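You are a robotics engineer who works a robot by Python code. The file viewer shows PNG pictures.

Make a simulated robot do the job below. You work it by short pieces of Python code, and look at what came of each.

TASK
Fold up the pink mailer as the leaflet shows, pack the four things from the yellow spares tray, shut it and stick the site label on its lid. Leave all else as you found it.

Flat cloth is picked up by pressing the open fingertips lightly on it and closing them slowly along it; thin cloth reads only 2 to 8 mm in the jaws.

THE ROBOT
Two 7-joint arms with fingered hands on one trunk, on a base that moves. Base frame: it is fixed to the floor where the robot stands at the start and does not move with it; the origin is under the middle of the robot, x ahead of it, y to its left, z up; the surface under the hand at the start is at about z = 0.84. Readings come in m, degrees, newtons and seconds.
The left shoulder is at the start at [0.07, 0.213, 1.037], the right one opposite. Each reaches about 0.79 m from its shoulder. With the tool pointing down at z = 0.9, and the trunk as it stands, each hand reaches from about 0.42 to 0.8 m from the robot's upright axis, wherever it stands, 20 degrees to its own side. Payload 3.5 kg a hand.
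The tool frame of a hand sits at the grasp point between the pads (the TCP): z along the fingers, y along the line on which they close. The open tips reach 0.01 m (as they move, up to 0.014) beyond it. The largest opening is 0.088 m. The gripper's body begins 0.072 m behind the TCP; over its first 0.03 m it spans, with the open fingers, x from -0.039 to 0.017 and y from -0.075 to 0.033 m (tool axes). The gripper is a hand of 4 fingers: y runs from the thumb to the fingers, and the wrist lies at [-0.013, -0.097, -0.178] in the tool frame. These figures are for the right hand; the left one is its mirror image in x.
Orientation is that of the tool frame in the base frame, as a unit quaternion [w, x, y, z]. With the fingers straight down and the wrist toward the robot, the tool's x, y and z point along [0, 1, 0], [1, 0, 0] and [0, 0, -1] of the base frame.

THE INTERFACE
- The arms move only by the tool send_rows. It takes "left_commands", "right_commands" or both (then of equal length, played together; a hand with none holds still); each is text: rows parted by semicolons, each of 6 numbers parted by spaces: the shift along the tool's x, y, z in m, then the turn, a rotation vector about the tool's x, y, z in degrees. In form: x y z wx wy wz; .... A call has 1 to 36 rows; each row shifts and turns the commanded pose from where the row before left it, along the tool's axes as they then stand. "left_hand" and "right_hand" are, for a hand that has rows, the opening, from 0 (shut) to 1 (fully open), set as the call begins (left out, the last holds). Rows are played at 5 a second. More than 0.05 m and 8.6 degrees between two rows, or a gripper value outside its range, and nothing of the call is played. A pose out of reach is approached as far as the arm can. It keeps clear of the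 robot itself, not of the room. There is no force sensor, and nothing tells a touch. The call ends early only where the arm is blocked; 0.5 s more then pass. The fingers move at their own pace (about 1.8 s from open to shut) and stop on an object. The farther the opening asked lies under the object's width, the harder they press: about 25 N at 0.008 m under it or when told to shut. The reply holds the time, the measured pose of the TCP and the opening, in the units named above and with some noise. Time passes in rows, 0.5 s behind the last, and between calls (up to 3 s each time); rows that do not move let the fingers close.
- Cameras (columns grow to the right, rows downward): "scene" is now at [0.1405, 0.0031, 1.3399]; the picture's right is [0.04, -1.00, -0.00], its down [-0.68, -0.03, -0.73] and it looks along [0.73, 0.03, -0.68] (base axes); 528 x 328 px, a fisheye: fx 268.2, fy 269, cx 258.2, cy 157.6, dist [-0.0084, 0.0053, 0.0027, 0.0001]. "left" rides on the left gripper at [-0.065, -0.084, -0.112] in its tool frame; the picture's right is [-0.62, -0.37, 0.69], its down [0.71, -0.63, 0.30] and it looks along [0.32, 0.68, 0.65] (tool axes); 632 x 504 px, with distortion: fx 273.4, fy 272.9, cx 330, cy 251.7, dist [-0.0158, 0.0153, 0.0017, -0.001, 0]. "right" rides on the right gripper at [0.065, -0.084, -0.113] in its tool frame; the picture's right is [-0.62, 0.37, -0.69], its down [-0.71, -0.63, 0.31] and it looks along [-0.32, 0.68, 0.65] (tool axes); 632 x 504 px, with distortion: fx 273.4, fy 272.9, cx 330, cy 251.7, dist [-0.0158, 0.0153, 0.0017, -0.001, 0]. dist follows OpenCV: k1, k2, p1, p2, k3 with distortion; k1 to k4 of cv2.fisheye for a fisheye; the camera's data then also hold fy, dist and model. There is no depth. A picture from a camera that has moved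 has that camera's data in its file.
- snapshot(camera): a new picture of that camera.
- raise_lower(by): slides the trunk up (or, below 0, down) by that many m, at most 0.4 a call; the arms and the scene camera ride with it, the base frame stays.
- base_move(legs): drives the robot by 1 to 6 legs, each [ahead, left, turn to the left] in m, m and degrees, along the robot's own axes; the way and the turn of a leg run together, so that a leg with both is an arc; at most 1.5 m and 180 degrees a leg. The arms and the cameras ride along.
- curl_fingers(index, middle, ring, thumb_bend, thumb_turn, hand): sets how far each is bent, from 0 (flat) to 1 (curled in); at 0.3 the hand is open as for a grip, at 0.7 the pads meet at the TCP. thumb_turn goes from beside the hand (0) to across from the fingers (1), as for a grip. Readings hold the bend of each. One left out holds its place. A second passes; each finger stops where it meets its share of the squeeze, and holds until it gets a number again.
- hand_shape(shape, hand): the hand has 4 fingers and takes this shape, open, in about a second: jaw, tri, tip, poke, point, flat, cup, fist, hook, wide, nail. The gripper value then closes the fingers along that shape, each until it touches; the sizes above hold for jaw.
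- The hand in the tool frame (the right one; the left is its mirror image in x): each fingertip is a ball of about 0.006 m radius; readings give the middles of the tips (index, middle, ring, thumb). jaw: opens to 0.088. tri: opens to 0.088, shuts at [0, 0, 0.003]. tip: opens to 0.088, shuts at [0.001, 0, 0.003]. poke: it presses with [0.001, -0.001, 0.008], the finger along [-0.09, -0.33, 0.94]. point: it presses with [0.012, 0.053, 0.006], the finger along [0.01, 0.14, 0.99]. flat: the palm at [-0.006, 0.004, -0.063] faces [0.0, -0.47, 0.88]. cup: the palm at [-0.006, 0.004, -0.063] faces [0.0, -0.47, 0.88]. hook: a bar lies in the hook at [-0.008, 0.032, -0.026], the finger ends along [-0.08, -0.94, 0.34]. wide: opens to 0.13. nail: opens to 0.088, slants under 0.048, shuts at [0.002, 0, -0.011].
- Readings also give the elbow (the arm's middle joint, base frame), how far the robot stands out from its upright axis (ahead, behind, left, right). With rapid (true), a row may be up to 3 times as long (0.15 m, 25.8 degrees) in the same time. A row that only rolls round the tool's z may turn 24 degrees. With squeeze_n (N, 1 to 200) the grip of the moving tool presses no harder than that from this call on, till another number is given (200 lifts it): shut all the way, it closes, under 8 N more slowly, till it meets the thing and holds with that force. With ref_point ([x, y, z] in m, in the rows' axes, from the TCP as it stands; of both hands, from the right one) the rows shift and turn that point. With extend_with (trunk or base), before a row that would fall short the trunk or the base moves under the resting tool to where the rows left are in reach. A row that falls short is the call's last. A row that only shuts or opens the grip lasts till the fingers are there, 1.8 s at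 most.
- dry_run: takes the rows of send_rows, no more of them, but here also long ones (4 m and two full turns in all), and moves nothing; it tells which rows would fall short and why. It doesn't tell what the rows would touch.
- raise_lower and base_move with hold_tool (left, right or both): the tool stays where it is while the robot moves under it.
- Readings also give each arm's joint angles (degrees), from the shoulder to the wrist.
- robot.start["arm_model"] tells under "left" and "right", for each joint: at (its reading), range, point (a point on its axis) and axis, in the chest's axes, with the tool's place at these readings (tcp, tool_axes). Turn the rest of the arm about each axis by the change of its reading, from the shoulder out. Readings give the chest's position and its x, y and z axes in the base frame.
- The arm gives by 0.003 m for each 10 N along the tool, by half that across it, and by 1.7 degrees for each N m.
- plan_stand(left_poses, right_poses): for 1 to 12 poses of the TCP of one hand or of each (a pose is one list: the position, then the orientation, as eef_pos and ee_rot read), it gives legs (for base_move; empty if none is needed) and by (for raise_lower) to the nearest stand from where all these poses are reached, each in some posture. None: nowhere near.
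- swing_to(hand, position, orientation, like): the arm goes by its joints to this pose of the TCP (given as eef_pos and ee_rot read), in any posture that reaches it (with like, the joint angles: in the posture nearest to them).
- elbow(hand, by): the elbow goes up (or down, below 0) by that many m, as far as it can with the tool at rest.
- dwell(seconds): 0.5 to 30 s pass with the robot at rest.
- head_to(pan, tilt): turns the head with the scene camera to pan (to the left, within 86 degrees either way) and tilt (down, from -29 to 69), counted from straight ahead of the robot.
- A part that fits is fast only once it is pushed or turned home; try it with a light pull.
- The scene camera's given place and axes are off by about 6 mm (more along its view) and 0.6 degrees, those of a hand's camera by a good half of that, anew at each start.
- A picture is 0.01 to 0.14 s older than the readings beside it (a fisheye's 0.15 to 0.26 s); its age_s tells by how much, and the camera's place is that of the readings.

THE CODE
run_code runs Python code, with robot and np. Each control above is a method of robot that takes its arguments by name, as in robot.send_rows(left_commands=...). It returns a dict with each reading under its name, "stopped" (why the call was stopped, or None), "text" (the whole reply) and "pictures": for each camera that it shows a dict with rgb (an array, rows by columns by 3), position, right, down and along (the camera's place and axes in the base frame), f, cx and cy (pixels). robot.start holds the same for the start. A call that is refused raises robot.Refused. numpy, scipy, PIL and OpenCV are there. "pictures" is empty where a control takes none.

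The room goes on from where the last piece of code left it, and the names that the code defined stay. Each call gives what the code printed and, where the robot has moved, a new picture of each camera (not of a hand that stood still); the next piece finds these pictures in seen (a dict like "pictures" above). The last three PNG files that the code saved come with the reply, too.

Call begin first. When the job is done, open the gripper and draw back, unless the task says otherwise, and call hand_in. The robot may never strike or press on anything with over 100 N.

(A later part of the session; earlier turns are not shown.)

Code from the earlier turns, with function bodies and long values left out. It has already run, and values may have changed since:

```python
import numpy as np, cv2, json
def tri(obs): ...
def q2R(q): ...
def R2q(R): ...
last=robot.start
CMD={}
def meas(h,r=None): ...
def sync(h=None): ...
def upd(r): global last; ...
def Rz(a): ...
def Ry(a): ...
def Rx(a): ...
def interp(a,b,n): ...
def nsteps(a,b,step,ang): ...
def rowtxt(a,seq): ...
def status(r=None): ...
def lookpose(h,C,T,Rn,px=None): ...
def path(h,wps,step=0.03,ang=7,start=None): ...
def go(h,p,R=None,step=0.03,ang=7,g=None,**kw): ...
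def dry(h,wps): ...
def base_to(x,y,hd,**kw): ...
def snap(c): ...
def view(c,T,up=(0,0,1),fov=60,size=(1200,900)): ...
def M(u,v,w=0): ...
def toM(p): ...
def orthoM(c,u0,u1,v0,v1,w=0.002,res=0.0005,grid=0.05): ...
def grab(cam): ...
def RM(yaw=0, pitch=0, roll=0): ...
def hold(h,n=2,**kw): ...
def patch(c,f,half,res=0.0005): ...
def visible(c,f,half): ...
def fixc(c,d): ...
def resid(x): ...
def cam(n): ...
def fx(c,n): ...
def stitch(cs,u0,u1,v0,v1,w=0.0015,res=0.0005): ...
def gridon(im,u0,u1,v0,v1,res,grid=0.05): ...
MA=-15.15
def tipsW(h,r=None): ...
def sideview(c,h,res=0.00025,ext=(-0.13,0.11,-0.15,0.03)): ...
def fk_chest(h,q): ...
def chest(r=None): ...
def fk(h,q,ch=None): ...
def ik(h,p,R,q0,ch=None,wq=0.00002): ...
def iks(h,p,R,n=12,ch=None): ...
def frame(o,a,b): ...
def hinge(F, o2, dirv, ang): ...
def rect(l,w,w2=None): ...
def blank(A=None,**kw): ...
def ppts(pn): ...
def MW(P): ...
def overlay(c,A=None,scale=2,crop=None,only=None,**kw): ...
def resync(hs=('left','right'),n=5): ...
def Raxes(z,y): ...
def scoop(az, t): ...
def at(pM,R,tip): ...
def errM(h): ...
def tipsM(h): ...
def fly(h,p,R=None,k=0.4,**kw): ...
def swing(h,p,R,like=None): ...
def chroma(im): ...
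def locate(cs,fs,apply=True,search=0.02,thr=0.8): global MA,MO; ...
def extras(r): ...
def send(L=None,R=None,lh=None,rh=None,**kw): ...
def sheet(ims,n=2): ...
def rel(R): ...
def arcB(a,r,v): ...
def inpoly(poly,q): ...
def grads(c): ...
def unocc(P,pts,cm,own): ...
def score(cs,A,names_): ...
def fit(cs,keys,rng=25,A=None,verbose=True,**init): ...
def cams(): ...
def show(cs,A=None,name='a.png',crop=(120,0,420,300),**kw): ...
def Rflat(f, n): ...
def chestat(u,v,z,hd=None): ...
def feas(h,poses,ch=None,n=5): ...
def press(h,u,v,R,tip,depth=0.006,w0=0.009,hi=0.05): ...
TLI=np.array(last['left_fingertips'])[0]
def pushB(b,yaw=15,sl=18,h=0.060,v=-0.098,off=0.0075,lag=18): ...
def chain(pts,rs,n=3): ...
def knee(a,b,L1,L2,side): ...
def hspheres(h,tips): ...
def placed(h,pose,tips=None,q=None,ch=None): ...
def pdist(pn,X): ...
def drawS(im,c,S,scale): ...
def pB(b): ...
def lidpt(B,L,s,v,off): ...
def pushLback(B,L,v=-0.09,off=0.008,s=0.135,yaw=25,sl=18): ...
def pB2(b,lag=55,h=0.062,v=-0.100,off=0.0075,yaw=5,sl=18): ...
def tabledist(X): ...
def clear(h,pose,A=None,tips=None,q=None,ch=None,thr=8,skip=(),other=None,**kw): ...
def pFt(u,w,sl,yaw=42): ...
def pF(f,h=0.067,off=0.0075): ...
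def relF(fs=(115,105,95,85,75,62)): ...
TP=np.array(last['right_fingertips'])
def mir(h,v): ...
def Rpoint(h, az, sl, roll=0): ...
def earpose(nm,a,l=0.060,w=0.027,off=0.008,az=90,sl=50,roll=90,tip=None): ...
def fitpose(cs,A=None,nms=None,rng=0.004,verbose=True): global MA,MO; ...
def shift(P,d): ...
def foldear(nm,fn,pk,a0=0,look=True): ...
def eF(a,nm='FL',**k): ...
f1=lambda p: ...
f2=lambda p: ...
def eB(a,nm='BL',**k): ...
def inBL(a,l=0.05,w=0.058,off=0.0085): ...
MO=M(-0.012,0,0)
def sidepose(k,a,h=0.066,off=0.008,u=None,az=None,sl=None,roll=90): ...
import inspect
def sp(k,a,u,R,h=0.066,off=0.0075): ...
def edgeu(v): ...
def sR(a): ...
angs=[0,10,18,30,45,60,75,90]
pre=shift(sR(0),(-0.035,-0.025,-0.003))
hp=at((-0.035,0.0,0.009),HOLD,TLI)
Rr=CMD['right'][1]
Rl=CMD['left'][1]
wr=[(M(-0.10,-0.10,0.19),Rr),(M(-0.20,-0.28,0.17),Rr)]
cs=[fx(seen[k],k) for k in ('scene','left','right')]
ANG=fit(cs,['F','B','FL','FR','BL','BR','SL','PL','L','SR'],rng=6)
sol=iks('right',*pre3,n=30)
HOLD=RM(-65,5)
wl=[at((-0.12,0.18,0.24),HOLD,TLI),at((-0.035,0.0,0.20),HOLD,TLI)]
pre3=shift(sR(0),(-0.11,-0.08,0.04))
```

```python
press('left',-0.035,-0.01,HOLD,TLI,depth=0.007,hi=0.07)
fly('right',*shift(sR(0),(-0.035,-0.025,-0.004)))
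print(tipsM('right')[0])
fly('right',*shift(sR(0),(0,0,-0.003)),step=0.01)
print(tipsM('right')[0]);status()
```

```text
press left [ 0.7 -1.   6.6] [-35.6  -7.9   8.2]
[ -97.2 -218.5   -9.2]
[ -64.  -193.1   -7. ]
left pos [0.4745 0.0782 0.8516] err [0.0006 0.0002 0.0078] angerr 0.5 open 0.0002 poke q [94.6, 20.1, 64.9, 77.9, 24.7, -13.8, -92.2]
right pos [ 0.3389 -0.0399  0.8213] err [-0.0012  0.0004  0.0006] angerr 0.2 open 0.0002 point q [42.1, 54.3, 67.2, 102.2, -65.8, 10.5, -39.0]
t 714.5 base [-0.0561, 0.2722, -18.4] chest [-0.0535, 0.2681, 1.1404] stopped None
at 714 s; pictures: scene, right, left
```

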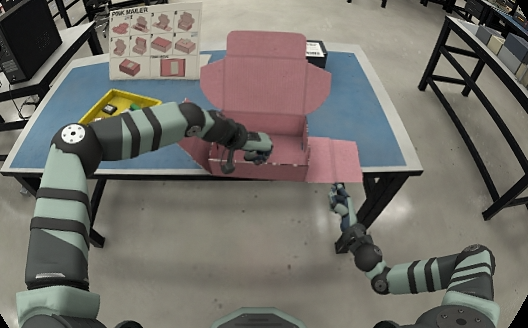

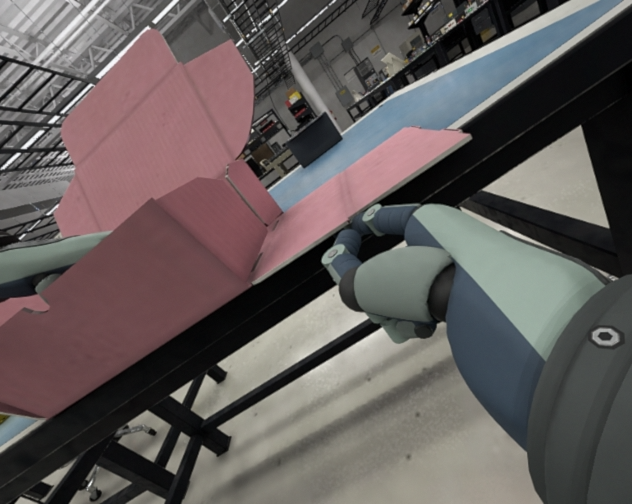

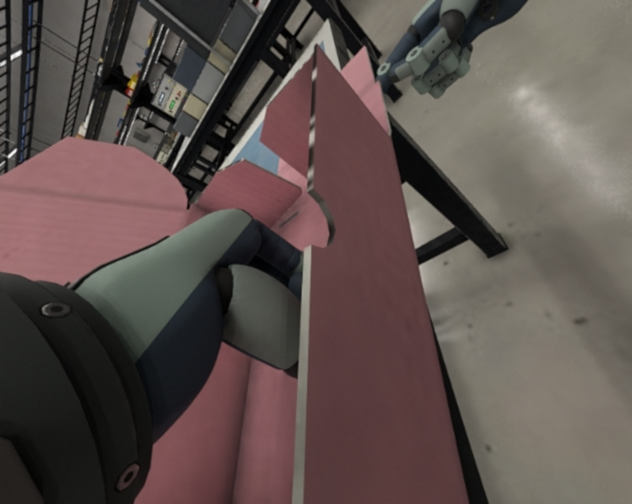

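```python
send(R=path('right',[sR(a) for a in [0,5,10,18,24,30,38,45,52,60,68,75]],step=0.008,ang=4))
status();print(tipsM('right')[0])
cs=cams()
fitpose(cs,A={**ANG,'SR':72},rng=0.010,nms=['F','SL','IL','L','WL','WR','base'])
A=fit(cs,['SR','F','FR','BR','B'],rng=10,SR=72)
show(cs,A)
```

```text
left pos [0.4746 0.0785 0.8513] err [0.0007 0.0005 0.0075] angerr 0.4 open 0.0002 poke q [94.8, 20.3, 64.9, 78.0, 24.9, -13.9, -92.1]
right pos [ 0.3557 -0.0302  0.8985] err [-0.     -0.0012 -0.    ] angerr 0.2 open 0.0002 point q [76.3, 71.5, 67.8, 114.2, -10.4, -2.0, -27.5]
t 719.2 base [-0.0561, 0.2722, -18.4] chest [-0.054, 0.2669, 1.1391] stopped None
[ -44.6 -152.5   64.9]
pose d [1.7 0.8] -0.27
{'SR': 74.0, 'F': 83.5, 'FR': 90.0, 'BR': 88.0, 'B': 82.5}
at 719 s; pictures: scene, right, a.png
```

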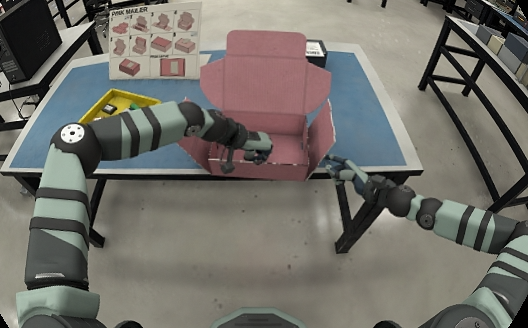

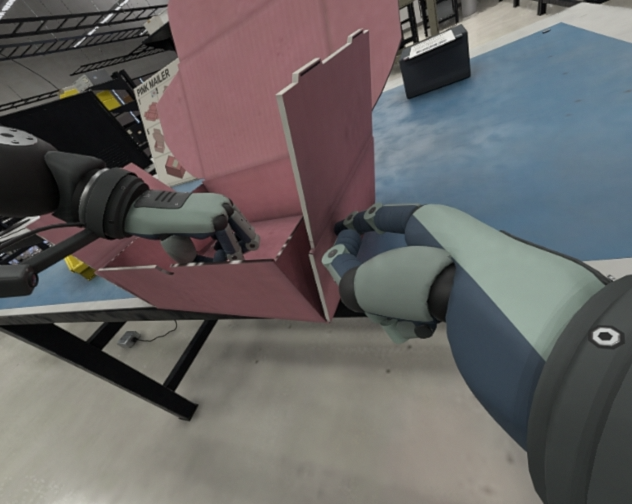

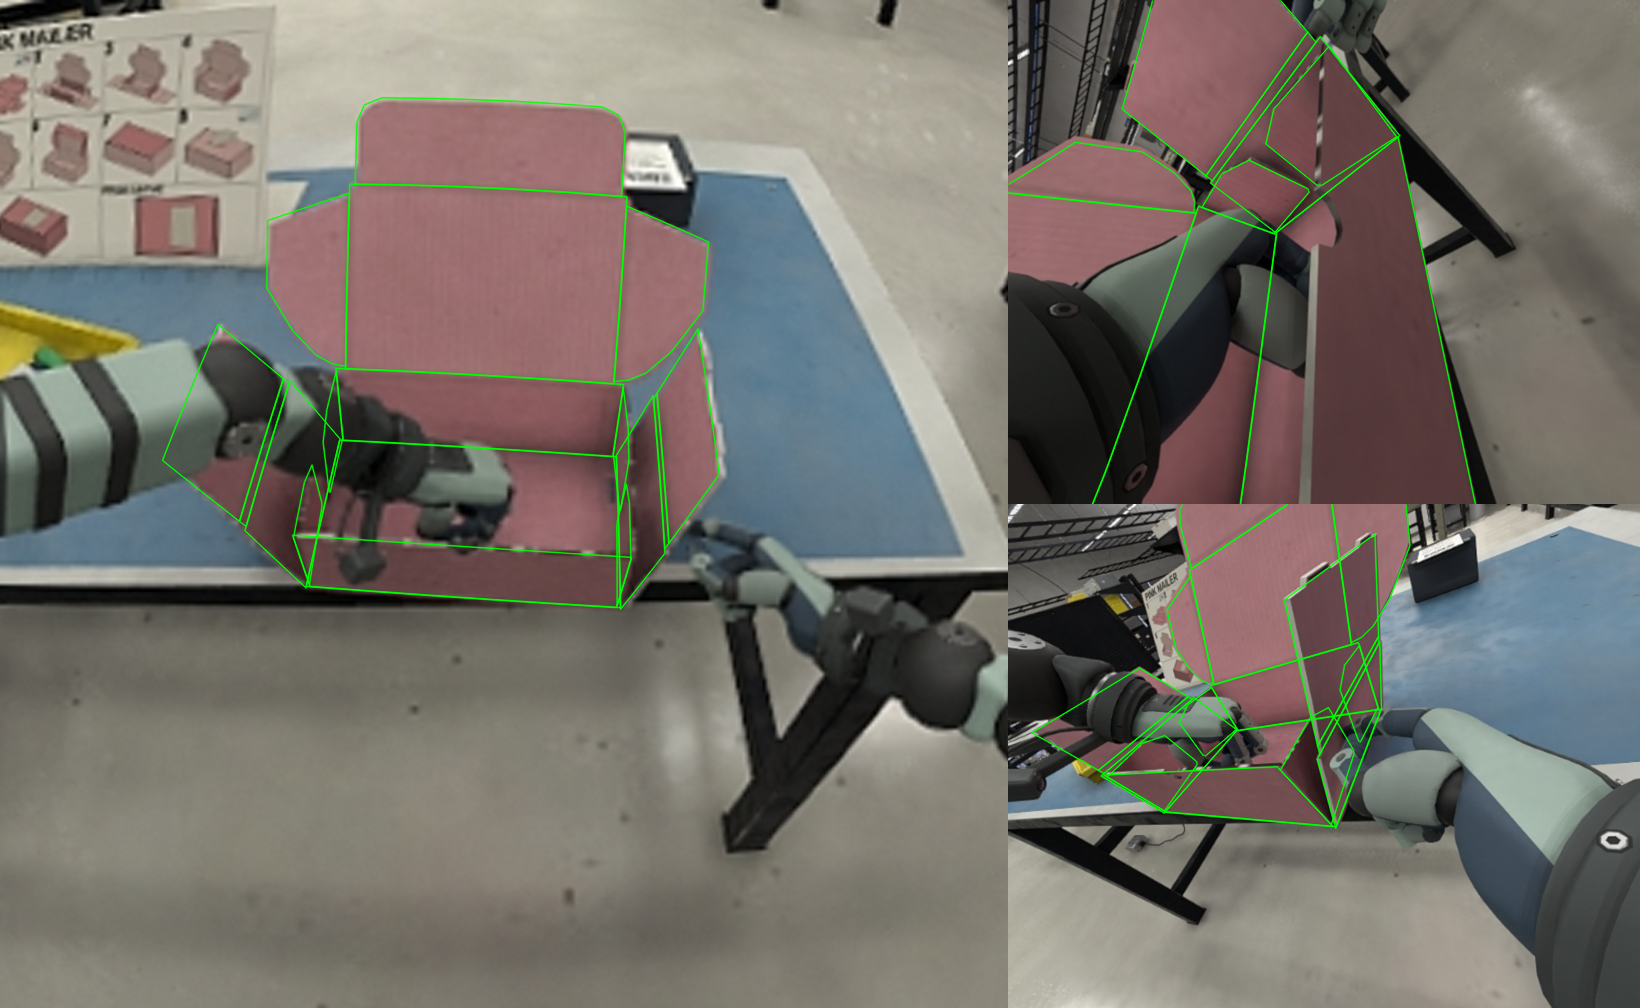

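```python
Rc=CMD['right'][1];u0=-0.047
ps=[sp('R',a,u0,Rc) for a in [80,85,88,90,92]]
send(R=path('right',ps,step=0.003)+[ps[-1]]*3)
print(tipsM('right')[0],errM('right'),errM('left'))
cs=cams()
fitpose(cs,A={**ANG,'SR':89},rng=0.004,nms=['F','SL','IL','L','WL','WR','base'])
A=fit(cs,['SR','PR'],rng=8,SR=89)
show(cs,A)
ps=[sp('R',a,u0,Rc,off=0.010) for a in [85,75,65,55,45]]
send(R=path('right',ps,step=0.008))
fly('right',*shift(CMD['right'],(-0.05,-0.05,0.0)))
cs=cams()
A=fit(cs,['SR'],rng=25,SR=55);A=fit(cs,['SR','PR','F','B','FR','BR'],rng=6,A=A)
```

```text
[ -40.7 -130.8   70.1] [-0.1 -1.4  1. ] [1.1 0.1 8. ]
pose d [ 0.  -0.7] 0.53
{'SR': 88.5, 'PR': 3.5}
{'SR': 56.0}
{'SR': 56.0, 'PR': 1.5, 'F': 82.5, 'B': 84.5, 'FR': 90.5, 'BR': 88.0}
at 727 s; pictures: scene, right, a.png
```

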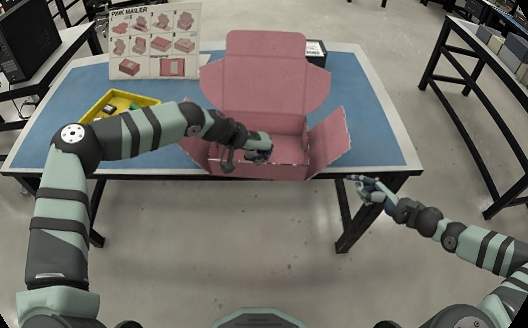

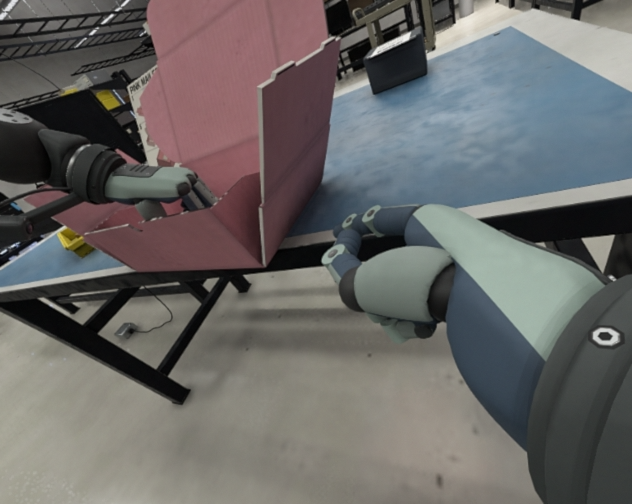

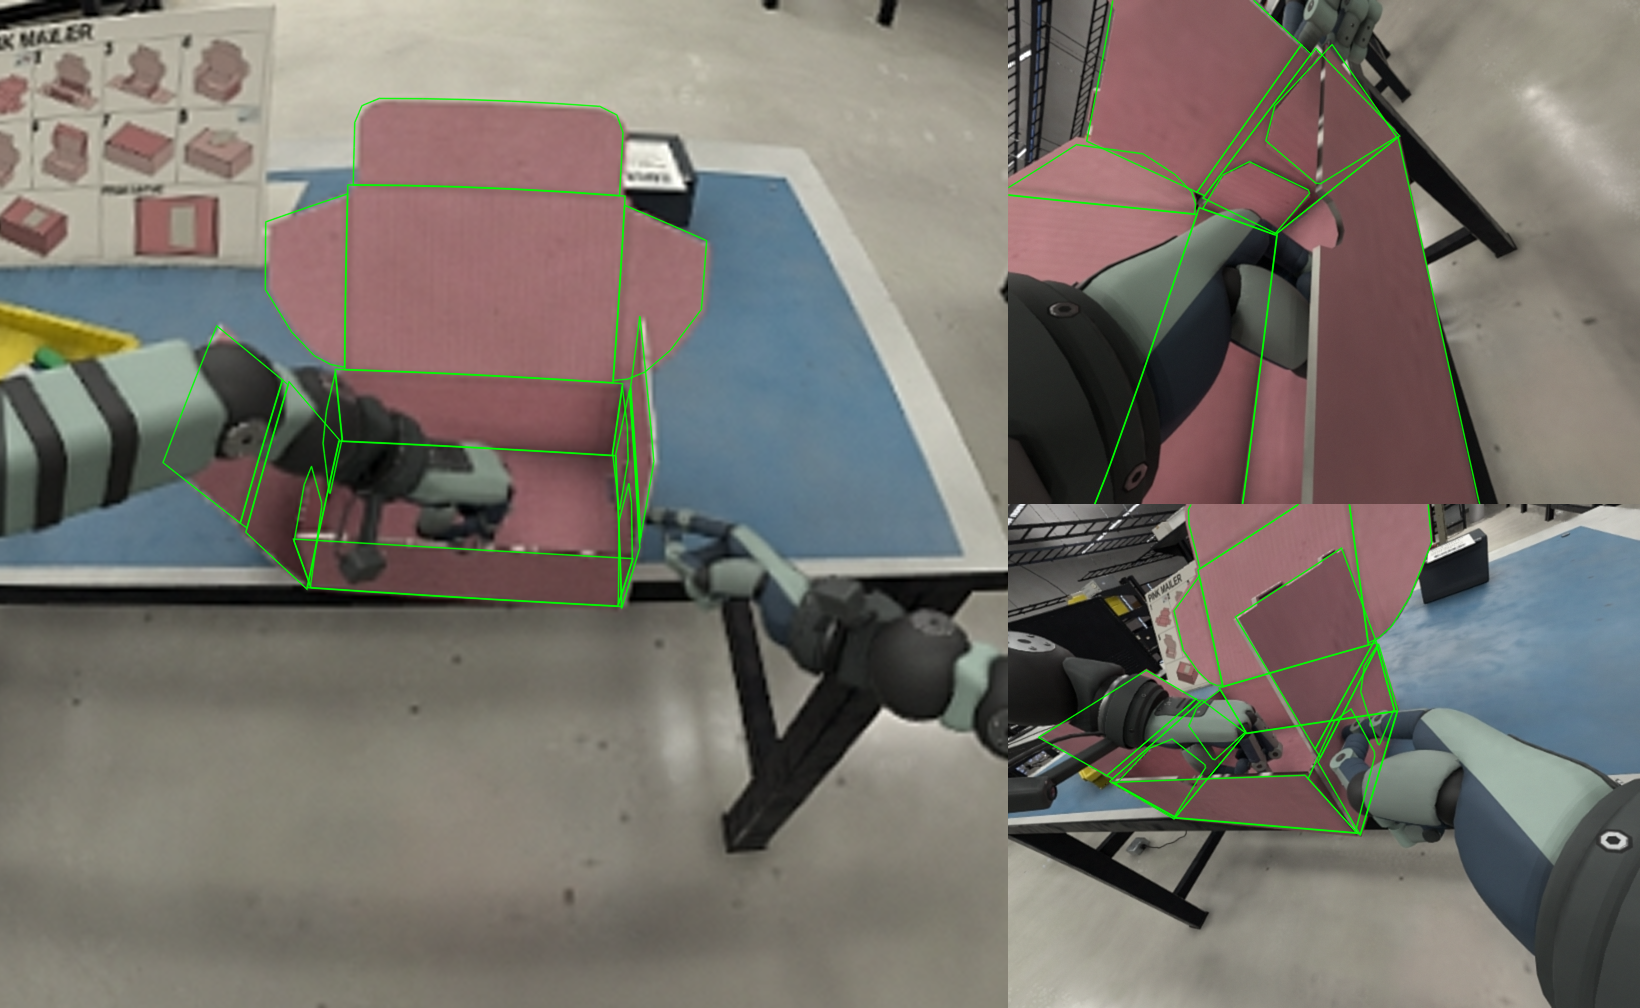

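```python
ANG.update(SR=56,PR=1,SL=60,PL=-4,F=82.5,B=83.5)
go('left',*shift(CMD['left'],(0,0,0.02)),step=0.01)
fly('left',*shift(CMD['left'],(0.035,0,0.02)))
for az,sl in [(30,10),(30,20),(40,15),(20,20)]:
    Rp=Rpoint('right',az,sl,90)
    ps=[at((u,-0.05,0.012),Rp,TP[0]) for u in (-0.12,-0.088,-0.05)]
    print(az,sl,clear('right',ps[1],thr=10),'|',clear('right',ps[2],thr=10,skip=('F','base','FR','FL')))
    dry('right',[shift(CMD['right'],(-0.04,0.03,0))]+ps)
```

```text
30 10 index/F:-1 index/base:6 | index/table:7
every row is in reach
30 20 index/F:-1 index/base:6 | index/table:7
every row is in reach
40 15 index/F:-2 index/base:6 | index/table:7
every row is in reach
20 20 index/F:-1 index/base:7 | index/table:7
every row is in reach
at 728 s; pictures: scene, left
```

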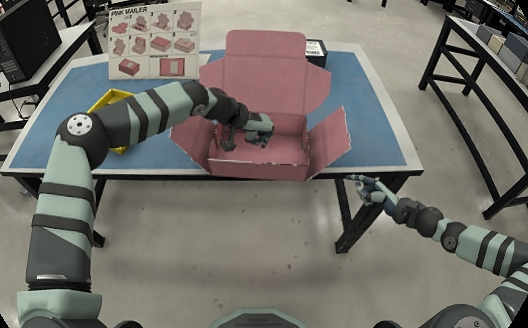

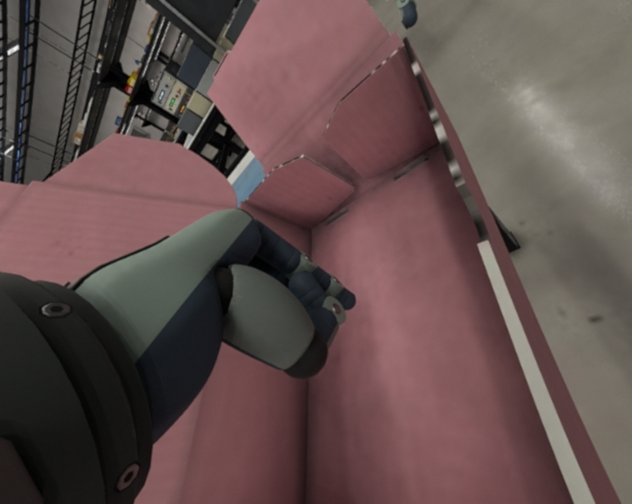

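```python
Rp=Rpoint('right',30,15,90)
fly('left',*shift(CMD['left'],(0.02,0,0.01)))
send(R=path('right',[shift(CMD['right'],(-0.04,0.03,0)),at((-0.13,-0.03,0.012),Rp,TP[0])],step=0.03))
fly('right',*at((-0.10,-0.03,0.012),Rp,TP[0]))
go('right',*at((-0.062,-0.03,0.012),Rp,TP[0]),step=0.004)
cs=cams()
MO=MO+Rz(MA)[:,0]*0.024
fitpose(cs,rng=0.016);fitpose(cs,rng=0.005)
print([round(edgeu(v)*1000) for v in (0.12,0,-0.12)],MA,tipsM('right')[0])
show(cs)
```

```text
pose d [ 5.3 -0.1] 1.27
pose d [-0.4 -0. ] 0.13
[-103, -96, -89] -21.442720391341552 [-91.4 -31.6  14.5]
at 735 s; pictures: scene, right, left, a.png
```

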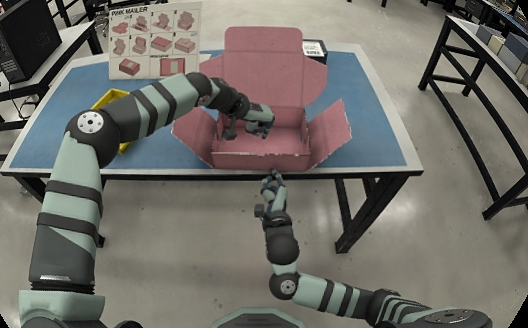

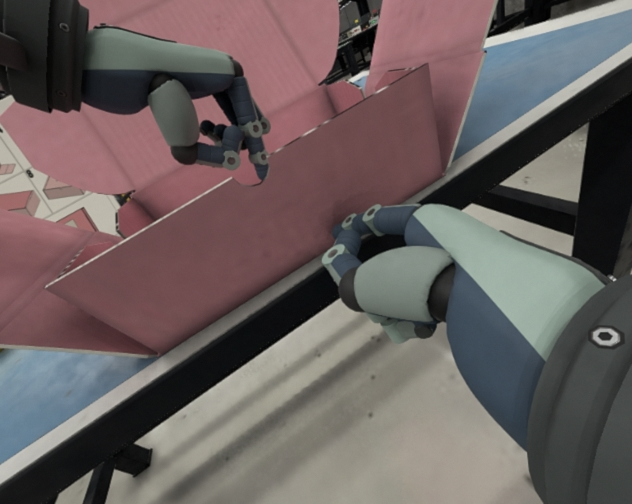

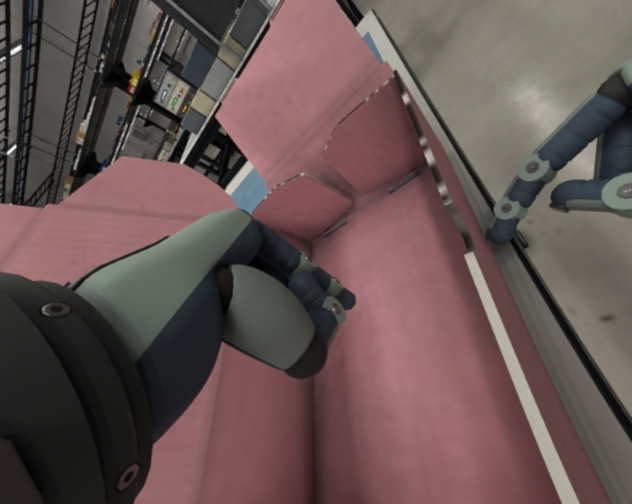

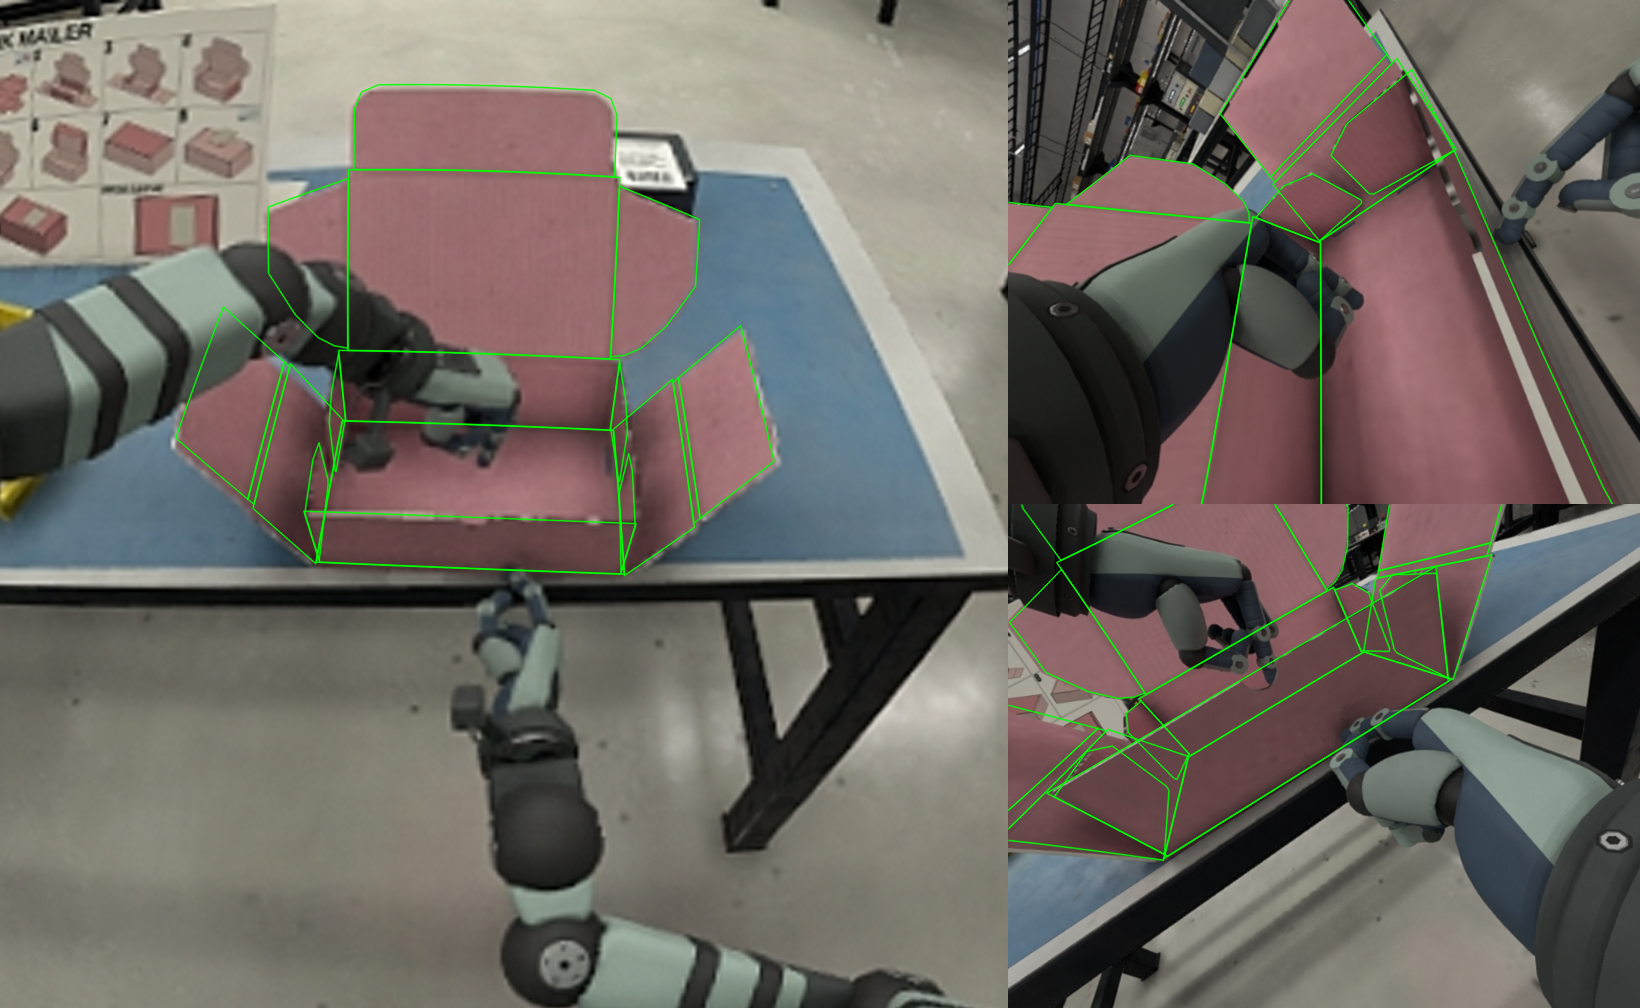

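```python
fly('right',*at((-0.105,-0.075,0.012),Rp,TP[0]))
go('right',*at((-0.078,-0.075,0.012),Rp,TP[0]),step=0.003)
fly('right',*at((-0.13,-0.09,0.02),Rp,TP[0]))
fly('right',*at((-0.18,-0.22,0.08),Rp,TP[0]))
cs=cams()
MO=MO+Rz(MA)[:,0]*0.007;MA+=1.5
fitpose(cs,rng=0.010);fitpose(cs,rng=0.004)
ANG=fit(cs,['F','B','FL','FR','BL','BR','SR','SL','L'],rng=5)
print([round(edgeu(v)*1000) for v in (0.12,0,-0.12)],MA)
show(cs);status()
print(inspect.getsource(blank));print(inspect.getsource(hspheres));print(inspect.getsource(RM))
```

```text
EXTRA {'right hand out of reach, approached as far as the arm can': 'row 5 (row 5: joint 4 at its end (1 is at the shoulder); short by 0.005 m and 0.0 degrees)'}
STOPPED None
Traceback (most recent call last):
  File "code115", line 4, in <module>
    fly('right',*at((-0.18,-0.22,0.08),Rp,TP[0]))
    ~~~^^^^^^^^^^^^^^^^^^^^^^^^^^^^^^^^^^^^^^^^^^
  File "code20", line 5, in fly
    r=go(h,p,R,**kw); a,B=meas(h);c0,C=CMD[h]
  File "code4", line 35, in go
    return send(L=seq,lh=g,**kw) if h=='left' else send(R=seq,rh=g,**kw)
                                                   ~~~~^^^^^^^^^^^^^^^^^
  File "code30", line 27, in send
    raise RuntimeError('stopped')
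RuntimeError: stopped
at 741 s; pictures: scene, right
```

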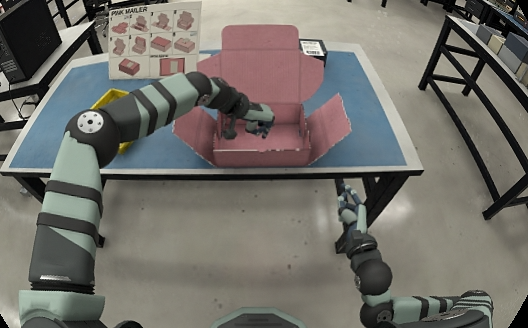

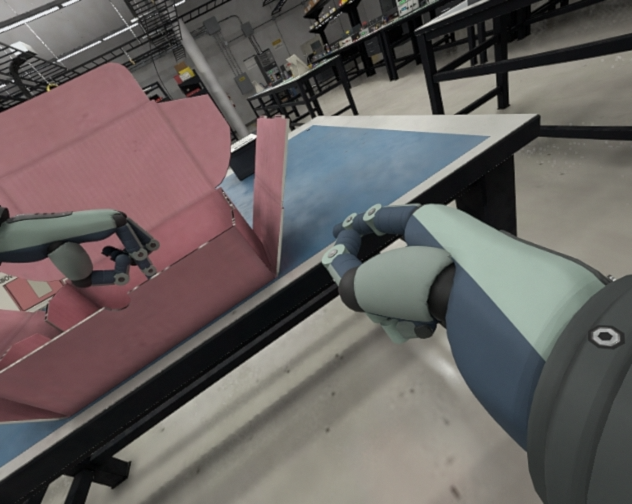

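```python
cs=cams()
MO=MO+Rz(MA)[:,0]*0.007;MA+=1.5
fitpose(cs,rng=0.010);fitpose(cs,rng=0.004)
ANG=fit(cs,['F','B','FL','FR','BL','BR','SR','SL','L'],rng=5)
print([round(edgeu(v)*1000) for v in (0.12,0,-0.12)],MA)
show(cs);status()
```

```text
pose d [ 5.8 -0.8] 1.06
pose d [-2.3 -0. ] 0.42
{'F': 84.5, 'B': 84.0, 'FL': 88.5, 'FR': 85.5, 'BL': 90.0, 'BR': 86.0, 'SR': 56.5, 'SL': 52.0, 'L': -26.0}
[-107, -107, -106] -18.457274255817197
left pos [0.5238 0.0559 0.8955] err [-0.0003 -0.0003  0.0008] angerr 0.1 open 0.0002 poke q [98.4, 11.9, 63.4, 59.8, 27.0, -27.7, -91.6]
right pos [ 0.2826 -0.0168  0.9027] err [0. 0. 0.] angerr 0.0 open 0.0806 point q [7.4, 54.9, 106.7, 144.4, -72.6, 37.4, -92.9]
t 740.7 base [-0.056, 0.2722, -18.4] chest [-0.0519, 0.2667, 1.1375] stopped None
at 741 s; pictures: a.png
```

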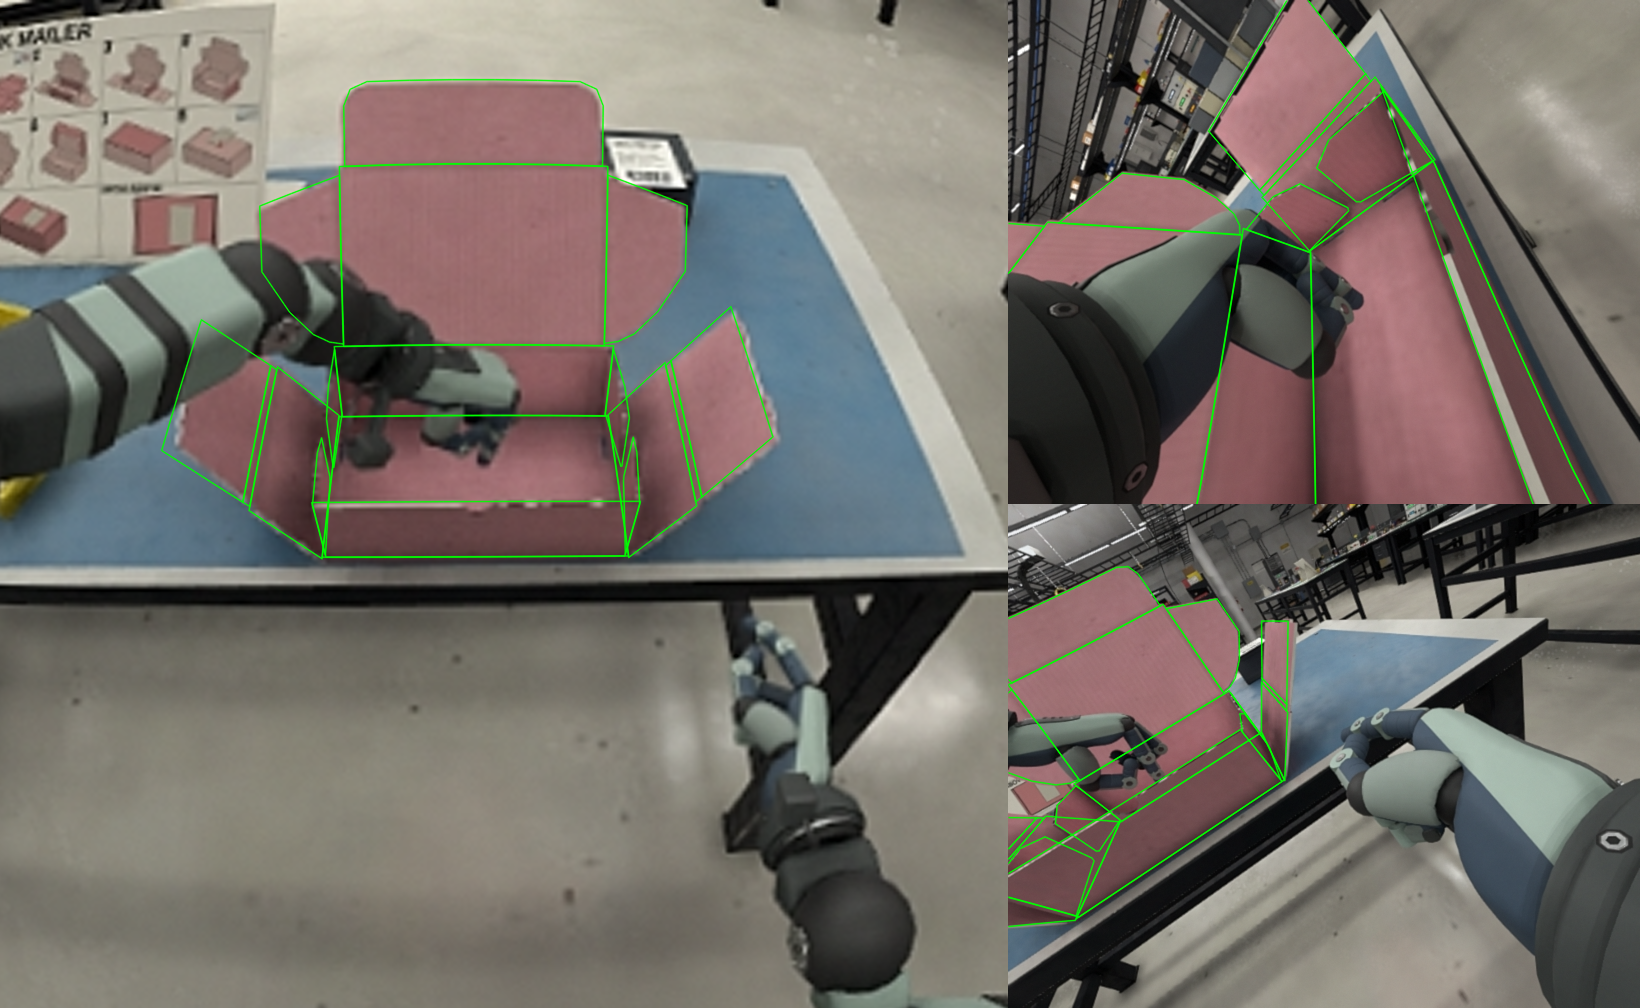

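```python
ANG.update(SL=57,PL=-3)
tg=(M(-0.14,-0.33,0.20),RM(70,45))
dry('right',[(M(-0.15,-0.30,0.10),Rpoint('right',50,25,70)),tg])
for m,q,e in iks('right',*tg,n=20)[:6]: print(round(m),np.round(q))
```

```text
every row is in reach
46 [117.  76.  41.  78. -26. -69. -81.]
46 [  88.   79.   90.   79.   20.  -69. -111.]
46 [  90.   79.   86.   79.   17.  -69. -109.]
46 [  91.   79.   85.   79.   17.  -69. -109.]
46 [ 100.   79.   73.   80.    7.  -69. -102.]
46 [ 102.   79.   69.   80.    4.  -69. -100.]
at 741 s; pictures: scene
```

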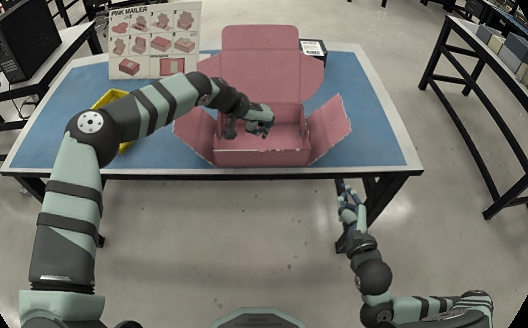

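```python
send(R=path('right',[(M(-0.15,-0.30,0.10),Rpoint('right',50,25,70)),tg],step=0.035,ang=8))
upd(robot.hand_shape(shape='jaw',hand='right'));upd(robot.dwell(seconds=1.5))
JAW={}
for g in [1,0.8,0.6,0.4,0.2,0.05]:
    send(R=[CMD['right']]*3,rh=g)
    JAW[g]=np.array(last['right_fingertips']);print(g,last['right_opening'],last['right_bend'],(JAW[g]*1000).round(1).tolist())
send(R=[CMD['right']]*5,rh=1)
status()
```

```text
1 0.0802 [0.31, 0.3, 0.3, 0.35, 0.97] [[5.3, 49.9, 1.4], [-9.0, 48.2, 4.5], [-22.7, 49.8, -0.2], [-0.1, -49.5, 1.6]]
0.8 0.0688 [0.38, 0.38, 0.38, 0.39, 0.98] [[5.2, 41.4, 3.0], [-9.3, 40.7, 4.0], [-23.4, 41.9, -0.3], [0.1, -41.9, 2.0]]
0.6 0.0519 [0.46, 0.46, 0.46, 0.47, 1.0] [[5.4, 32.6, 3.3], [-8.7, 32.8, 2.2], [-23.0, 32.8, 0.5], [0.1, -32.0, 2.2]]
0.4 0.0344 [0.54, 0.54, 0.54, 0.54, 1.0] [[5.2, 22.5, 3.2], [-9.3, 23.0, 4.0], [-23.0, 23.6, -0.5], [0.6, -23.6, 2.5]]
0.2 0.0192 [0.63, 0.62, 0.62, 0.62, 1.0] [[5.7, 14.8, 2.6], [-8.7, 14.7, 3.0], [-22.5, 15.1, -0.1], [0.2, -14.7, 1.4]]
0.05 0.0058 [0.68, 0.68, 0.68, 0.67, 1.0] [[5.2, 8.4, 3.0], [-8.6, 7.7, 2.6], [-22.8, 8.6, -0.3], [0.7, -8.1, 2.5]]
left pos [0.5237 0.0555 0.8956] err [-0.0004 -0.0007  0.0009] angerr 0.1 open 0.0002 poke q [98.5, 12.1, 63.5, 60.2, 27.0, -27.6, -91.6]
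right pos [ 0.3059 -0.2109  1.0389] err [-0.0021  0.0017 -0.0011] angerr 0.2 open 0.0859 jaw q [73.3, 78.6, 110.7, 79.0, 34.6, -66.9, -120.5]
t 759.0 base [-0.056, 0.2722, -18.4] chest [-0.0518, 0.2641, 1.1385] stopped None
at 759 s; pictures: scene, right
```

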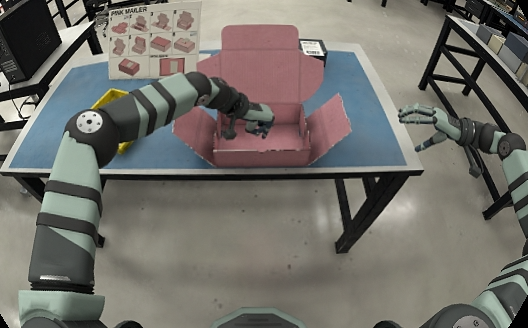

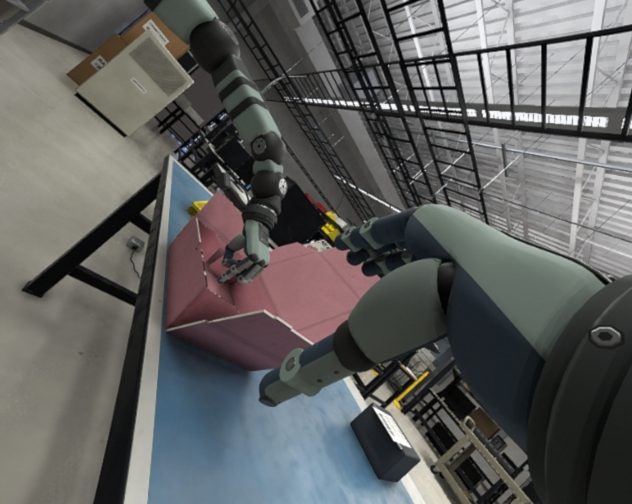

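```python
def jawtips(h,g):
    y=0.006+0.044*g;T=np.array([[0.0053,y,0.003],[-0.009,y,0.003],[-0.023,y,0.0],[0.0,-y,0.0025]])
    if h=='left': T[:,0]*=-1
    return T
def flappt(S,ph,d,off=7.5):
    s_=np.radians(90-S);top=np.array([-78.5*np.sin(s_),1.5+78.5*np.cos(s_)])
    a1=np.radians(ph/2)-s_;a2=np.radians(ph)-s_
    return top+6.8*np.array([np.sin(a1),np.cos(a1)])+d*np.array([np.sin(a2),np.cos(a2)])+off*np.array([-np.cos(a2),np.sin(a2)])
def rollpose(k,S,ph,d=50,off=7.5,ts=-8,tw=None,u=0.0,yaw=90):
    h='right' if k=='R' else 'left';sv=1 if k=='R' else -1
    F=flappt(S,ph,d,off)
    if tw is None: tw=np.interp(ph,[60,120,180],[48,44,38])
    if ph>=60:
        vec=F-np.array([ts,tw]);D=np.linalg.norm(vec);pitch=np.degrees(np.arctan2(vec[1],vec[0]))
    else:
        v60=flappt(90,60,d,off)-np.array([ts,48]);D=np.linalg.norm(v60);pitch=np.degrees(np.arctan2(v60[1],v60[0]))
    g=float(np.clip((D-12)/88,0,1));T=jawtips(h,g);R=RM(sv*yaw,pitch)
    ft=T[1].copy();ft[0]*=0.6
    return at((u,sv*(F[0]/1000-0.1233),F[1]/1000),R,ft),g,pitch
steps=[(56,0,25),(56,0,7.5),(67,10,7.5),(78,20,7.5),(90,30,7.5)]+[(90,p,7.5) for p in (45,60,75,90,105,120,135,150,165,178)]
LH=at((0.0,0.03,0.009),RM(-65,5),TLI)
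ps=[]
for S,ph,off in steps:
    p,g,pi=rollpose('R',S,ph,off=off);ps.append(p)
    print(S,ph,'g %.2f pitch %.0f'%(g,pi),clear('right',p,tips=jawtips('right',g),other=placed('left',LH),SR=S,PR=ph/2,IR=ph/2,thr=7))
print(feas('right',ps))
dry('right',ps)
```

```text
56 0 g 0.94 pitch 63 cam/table:7
56 0 g 0.84 pitch 54 middle/IR:-3 ring/IR:-3 index/IR:-1
67 10 g 0.84 pitch 54 index/IR:0 middle/IR:0 ring/IR:2
78 20 g 0.84 pitch 54 index/IR:0 middle/IR:0 ring/IR:3
90 30 g 0.84 pitch 54 index/IR:0 middle/IR:0 ring/IR:3
90 45 g 0.84 pitch 54 index/IR:0 middle/IR:0 ring/IR:3
90 60 g 0.84 pitch 54 thumb/FR:-1 index/IR:0 middle/IR:0 thumb/SR:1 ring/IR:3
90 75 g 0.80 pitch 45 thumb/FR:-2 index/IR:0 middle/IR:0 thumb/SR:1 ring/IR:3
90 90 g 0.75 pitch 36 thumb/FR:-2 index/IR:0 middle/IR:0 thumb/SR:0 ring/IR:2
90 105 g 0.68 pitch 28 thumb/FR:-2 index/IR:0 middle/IR:0 thumb/SR:0 ring/IR:2
90 120 g 0.60 pitch 19 thumb/FR:-2 index/IR:0 middle/IR:0 thumb/SR:0 ring/IR:2
90 135 g 0.50 pitch 10 thumb/FR:-2 index/IR:0 middle/IR:0 thumb/SR:0 ring/IR:2 thumb/BR:7
90 150 g 0.39 pitch 2 thumb/FR:-2 index/IR:0 middle/IR:0 thumb/SR:0 ring/IR:1 thumb/BR:7 thumb/PR:7
90 165 g 0.26 pitch -8 thumb/FR:-2 index/IR:0 middle/IR:0 thumb/SR:0 ring/IR:1 thumb/PR:2 thumb/BR:7
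90 178 g 0.15 pitch -18 thumb/PR:-3 thumb/SR:-3 thumb/FR:-2 index/IR:0 middle/IR:0 ring/IR:1 thumb/IR:3 thumb/BR:6
None
right hand would fall short: row 1, 2, 3, 4, 5, 6, 7, 8, 9 (row 1: the arm is stretched; short by 0.078 m and 10.0 degrees; another posture of the arm reaches the last pose; with extend_with the robot looks for a place from which the rows are in reach)
at 759 s; pictures: scene
```

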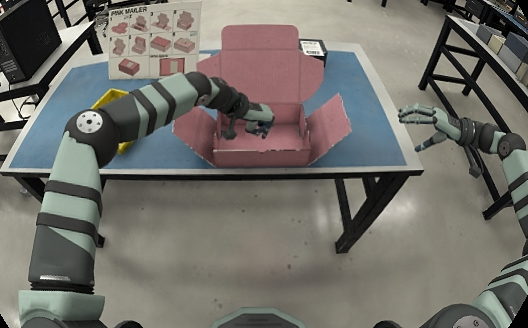

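```python
def rollpose(k,S,ph,d=50,off=7.5,ts=-8,tw=None,u=0.0,yaw=90):
    h='right' if k=='R' else 'left';sv=1 if k=='R' else -1
    F=flappt(S,ph,d,off)
    if tw is None: tw=np.interp(ph,[60,120,150,180],[52,42,36,30])
    if ph>=60:
        vec=F-np.array([ts,tw])
    else:
        vec=flappt(90,60,d)-np.array([ts,52])
    D=np.linalg.norm(vec);pitch=np.degrees(np.arctan2(vec[1],vec[0]))
    g=float(np.clip((D-12)/88,0,1));T=jawtips(h,g);R=RM(sv*yaw,pitch)
    ft=T[1].copy();ft[0]*=0.6
    return at((u,sv*(F[0]/1000-0.1233),F[1]/1000),R,ft),g,pitch
ps=[]
for S,ph,off in steps:
    p,g,pi=rollpose('R',S,ph,off=off);ps.append(p)
    print(S,ph,'g %.2f pitch %.0f'%(g,pi),clear('right',p,tips=jawtips('right',g),other=placed('left',LH),SR=S,PR=ph/2,IR=ph/2,FR=91,BR=91,thr=7))
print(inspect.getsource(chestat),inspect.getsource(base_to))
for cu,cv,cz in [(-0.5,0,1.138),(-0.45,0,1.138),(-0.45,-0.05,1.138),(-0.42,0,1.10),(-0.45,0,1.05),(-0.40,0,1.138)]:
    ch=chestat(cu,cv,cz);f=feas('right',ps[::2],ch);f2=feas('left',[LH],ch)
    print(cu,cv,cz,None if f is None else (f[0],f[1][0],f[1][-1]),None if f2 is None else f2)
```

```text
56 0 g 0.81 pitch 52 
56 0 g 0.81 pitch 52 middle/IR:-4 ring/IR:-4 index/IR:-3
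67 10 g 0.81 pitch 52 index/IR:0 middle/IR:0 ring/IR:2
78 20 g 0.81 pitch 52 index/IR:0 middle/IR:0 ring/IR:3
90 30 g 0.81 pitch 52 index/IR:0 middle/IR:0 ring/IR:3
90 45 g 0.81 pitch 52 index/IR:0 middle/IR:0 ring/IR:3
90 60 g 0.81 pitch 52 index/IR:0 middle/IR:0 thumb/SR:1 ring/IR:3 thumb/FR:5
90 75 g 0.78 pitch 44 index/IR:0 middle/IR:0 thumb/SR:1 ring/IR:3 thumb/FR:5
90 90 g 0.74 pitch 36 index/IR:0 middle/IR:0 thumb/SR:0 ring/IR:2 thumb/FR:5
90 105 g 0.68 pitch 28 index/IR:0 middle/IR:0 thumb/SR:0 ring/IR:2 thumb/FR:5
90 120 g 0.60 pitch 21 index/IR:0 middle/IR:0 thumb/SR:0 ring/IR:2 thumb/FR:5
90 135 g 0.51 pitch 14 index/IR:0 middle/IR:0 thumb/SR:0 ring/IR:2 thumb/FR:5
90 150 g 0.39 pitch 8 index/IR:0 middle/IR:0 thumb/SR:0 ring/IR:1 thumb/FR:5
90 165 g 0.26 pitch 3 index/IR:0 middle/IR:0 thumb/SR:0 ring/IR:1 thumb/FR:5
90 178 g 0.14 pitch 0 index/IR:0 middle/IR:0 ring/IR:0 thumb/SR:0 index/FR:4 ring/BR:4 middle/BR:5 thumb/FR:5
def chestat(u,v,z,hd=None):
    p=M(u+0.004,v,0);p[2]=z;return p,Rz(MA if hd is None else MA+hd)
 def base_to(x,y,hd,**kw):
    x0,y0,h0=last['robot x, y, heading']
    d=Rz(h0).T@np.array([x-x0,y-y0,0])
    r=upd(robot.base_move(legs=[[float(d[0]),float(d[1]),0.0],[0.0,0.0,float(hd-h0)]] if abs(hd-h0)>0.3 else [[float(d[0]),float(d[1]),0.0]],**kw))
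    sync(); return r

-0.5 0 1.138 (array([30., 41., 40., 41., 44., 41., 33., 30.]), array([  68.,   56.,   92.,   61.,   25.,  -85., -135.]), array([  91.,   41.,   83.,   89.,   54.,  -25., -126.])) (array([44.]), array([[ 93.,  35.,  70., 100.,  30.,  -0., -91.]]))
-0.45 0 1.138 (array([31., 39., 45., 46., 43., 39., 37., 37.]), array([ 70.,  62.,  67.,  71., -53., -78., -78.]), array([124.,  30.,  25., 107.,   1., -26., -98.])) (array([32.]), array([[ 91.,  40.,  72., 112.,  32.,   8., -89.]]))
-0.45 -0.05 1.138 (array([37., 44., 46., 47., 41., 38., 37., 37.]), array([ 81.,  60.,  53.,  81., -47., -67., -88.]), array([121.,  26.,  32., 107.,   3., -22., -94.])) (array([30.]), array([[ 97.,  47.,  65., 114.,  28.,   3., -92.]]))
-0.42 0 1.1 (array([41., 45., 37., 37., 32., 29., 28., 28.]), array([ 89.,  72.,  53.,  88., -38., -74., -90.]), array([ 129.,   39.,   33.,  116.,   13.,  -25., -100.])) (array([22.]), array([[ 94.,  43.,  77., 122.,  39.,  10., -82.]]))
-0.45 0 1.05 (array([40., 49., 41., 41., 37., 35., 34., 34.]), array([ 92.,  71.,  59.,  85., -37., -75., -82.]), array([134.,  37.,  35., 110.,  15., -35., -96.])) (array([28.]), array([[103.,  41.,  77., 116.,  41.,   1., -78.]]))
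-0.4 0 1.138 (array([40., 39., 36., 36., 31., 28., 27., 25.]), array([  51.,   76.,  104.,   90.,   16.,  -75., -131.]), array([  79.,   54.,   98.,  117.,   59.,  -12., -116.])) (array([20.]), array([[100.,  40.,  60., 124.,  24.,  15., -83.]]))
at 759 s; pictures: none, as the robot has not moved
```

```python
HOLD=RM(-65,5)
wl=[at((-0.01,0.01,0.17),HOLD,TLI),at((-0.17,0.06,0.19),HOLD,TLI)]
dry('left',wl);send(L=path('left',wl,step=0.035))
b=M(-0.47,-0.03,0);print(b,last['robot x, y, heading'],toM(np.array(last['robot x, y, heading'][:2]+[0.84])))
base_to(b[0],b[1],MA)
status()
cs=cams();MO0=MO.copy()
fitpose(cs,rng=0.008);fitpose(cs,rng=0.003)
show(cs,crop=(90,0,450,328))
```

```text
every row is in reach
[0.09   0.1764 0.84  ] [-0.0561, 0.2722, -18.4] [-0.6389  0.0146  0.    ]
left pos [0.555  0.0698 1.0304] err [0. 0. 0.] angerr 0.0 open 0.0002 poke q [119.1, 43.5, 76.1, 113.5, 44.0, -13.9, -73.4]
right pos [ 0.4573 -0.3109  1.0374] err [0. 0. 0.] angerr 0.0 open 0.0859 jaw q [72.7, 79.0, 111.1, 79.4, 34.0, -66.8, -120.2]
t 763.4 base [0.0912, 0.1706, -18.8] chest [0.1005, 0.166, 1.1401] stopped None
pose d [ 0.  -0.6] 0.64
pose d [-0.2  0.3] 0.0
at 763 s; pictures: scene, right, left, a.png
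```

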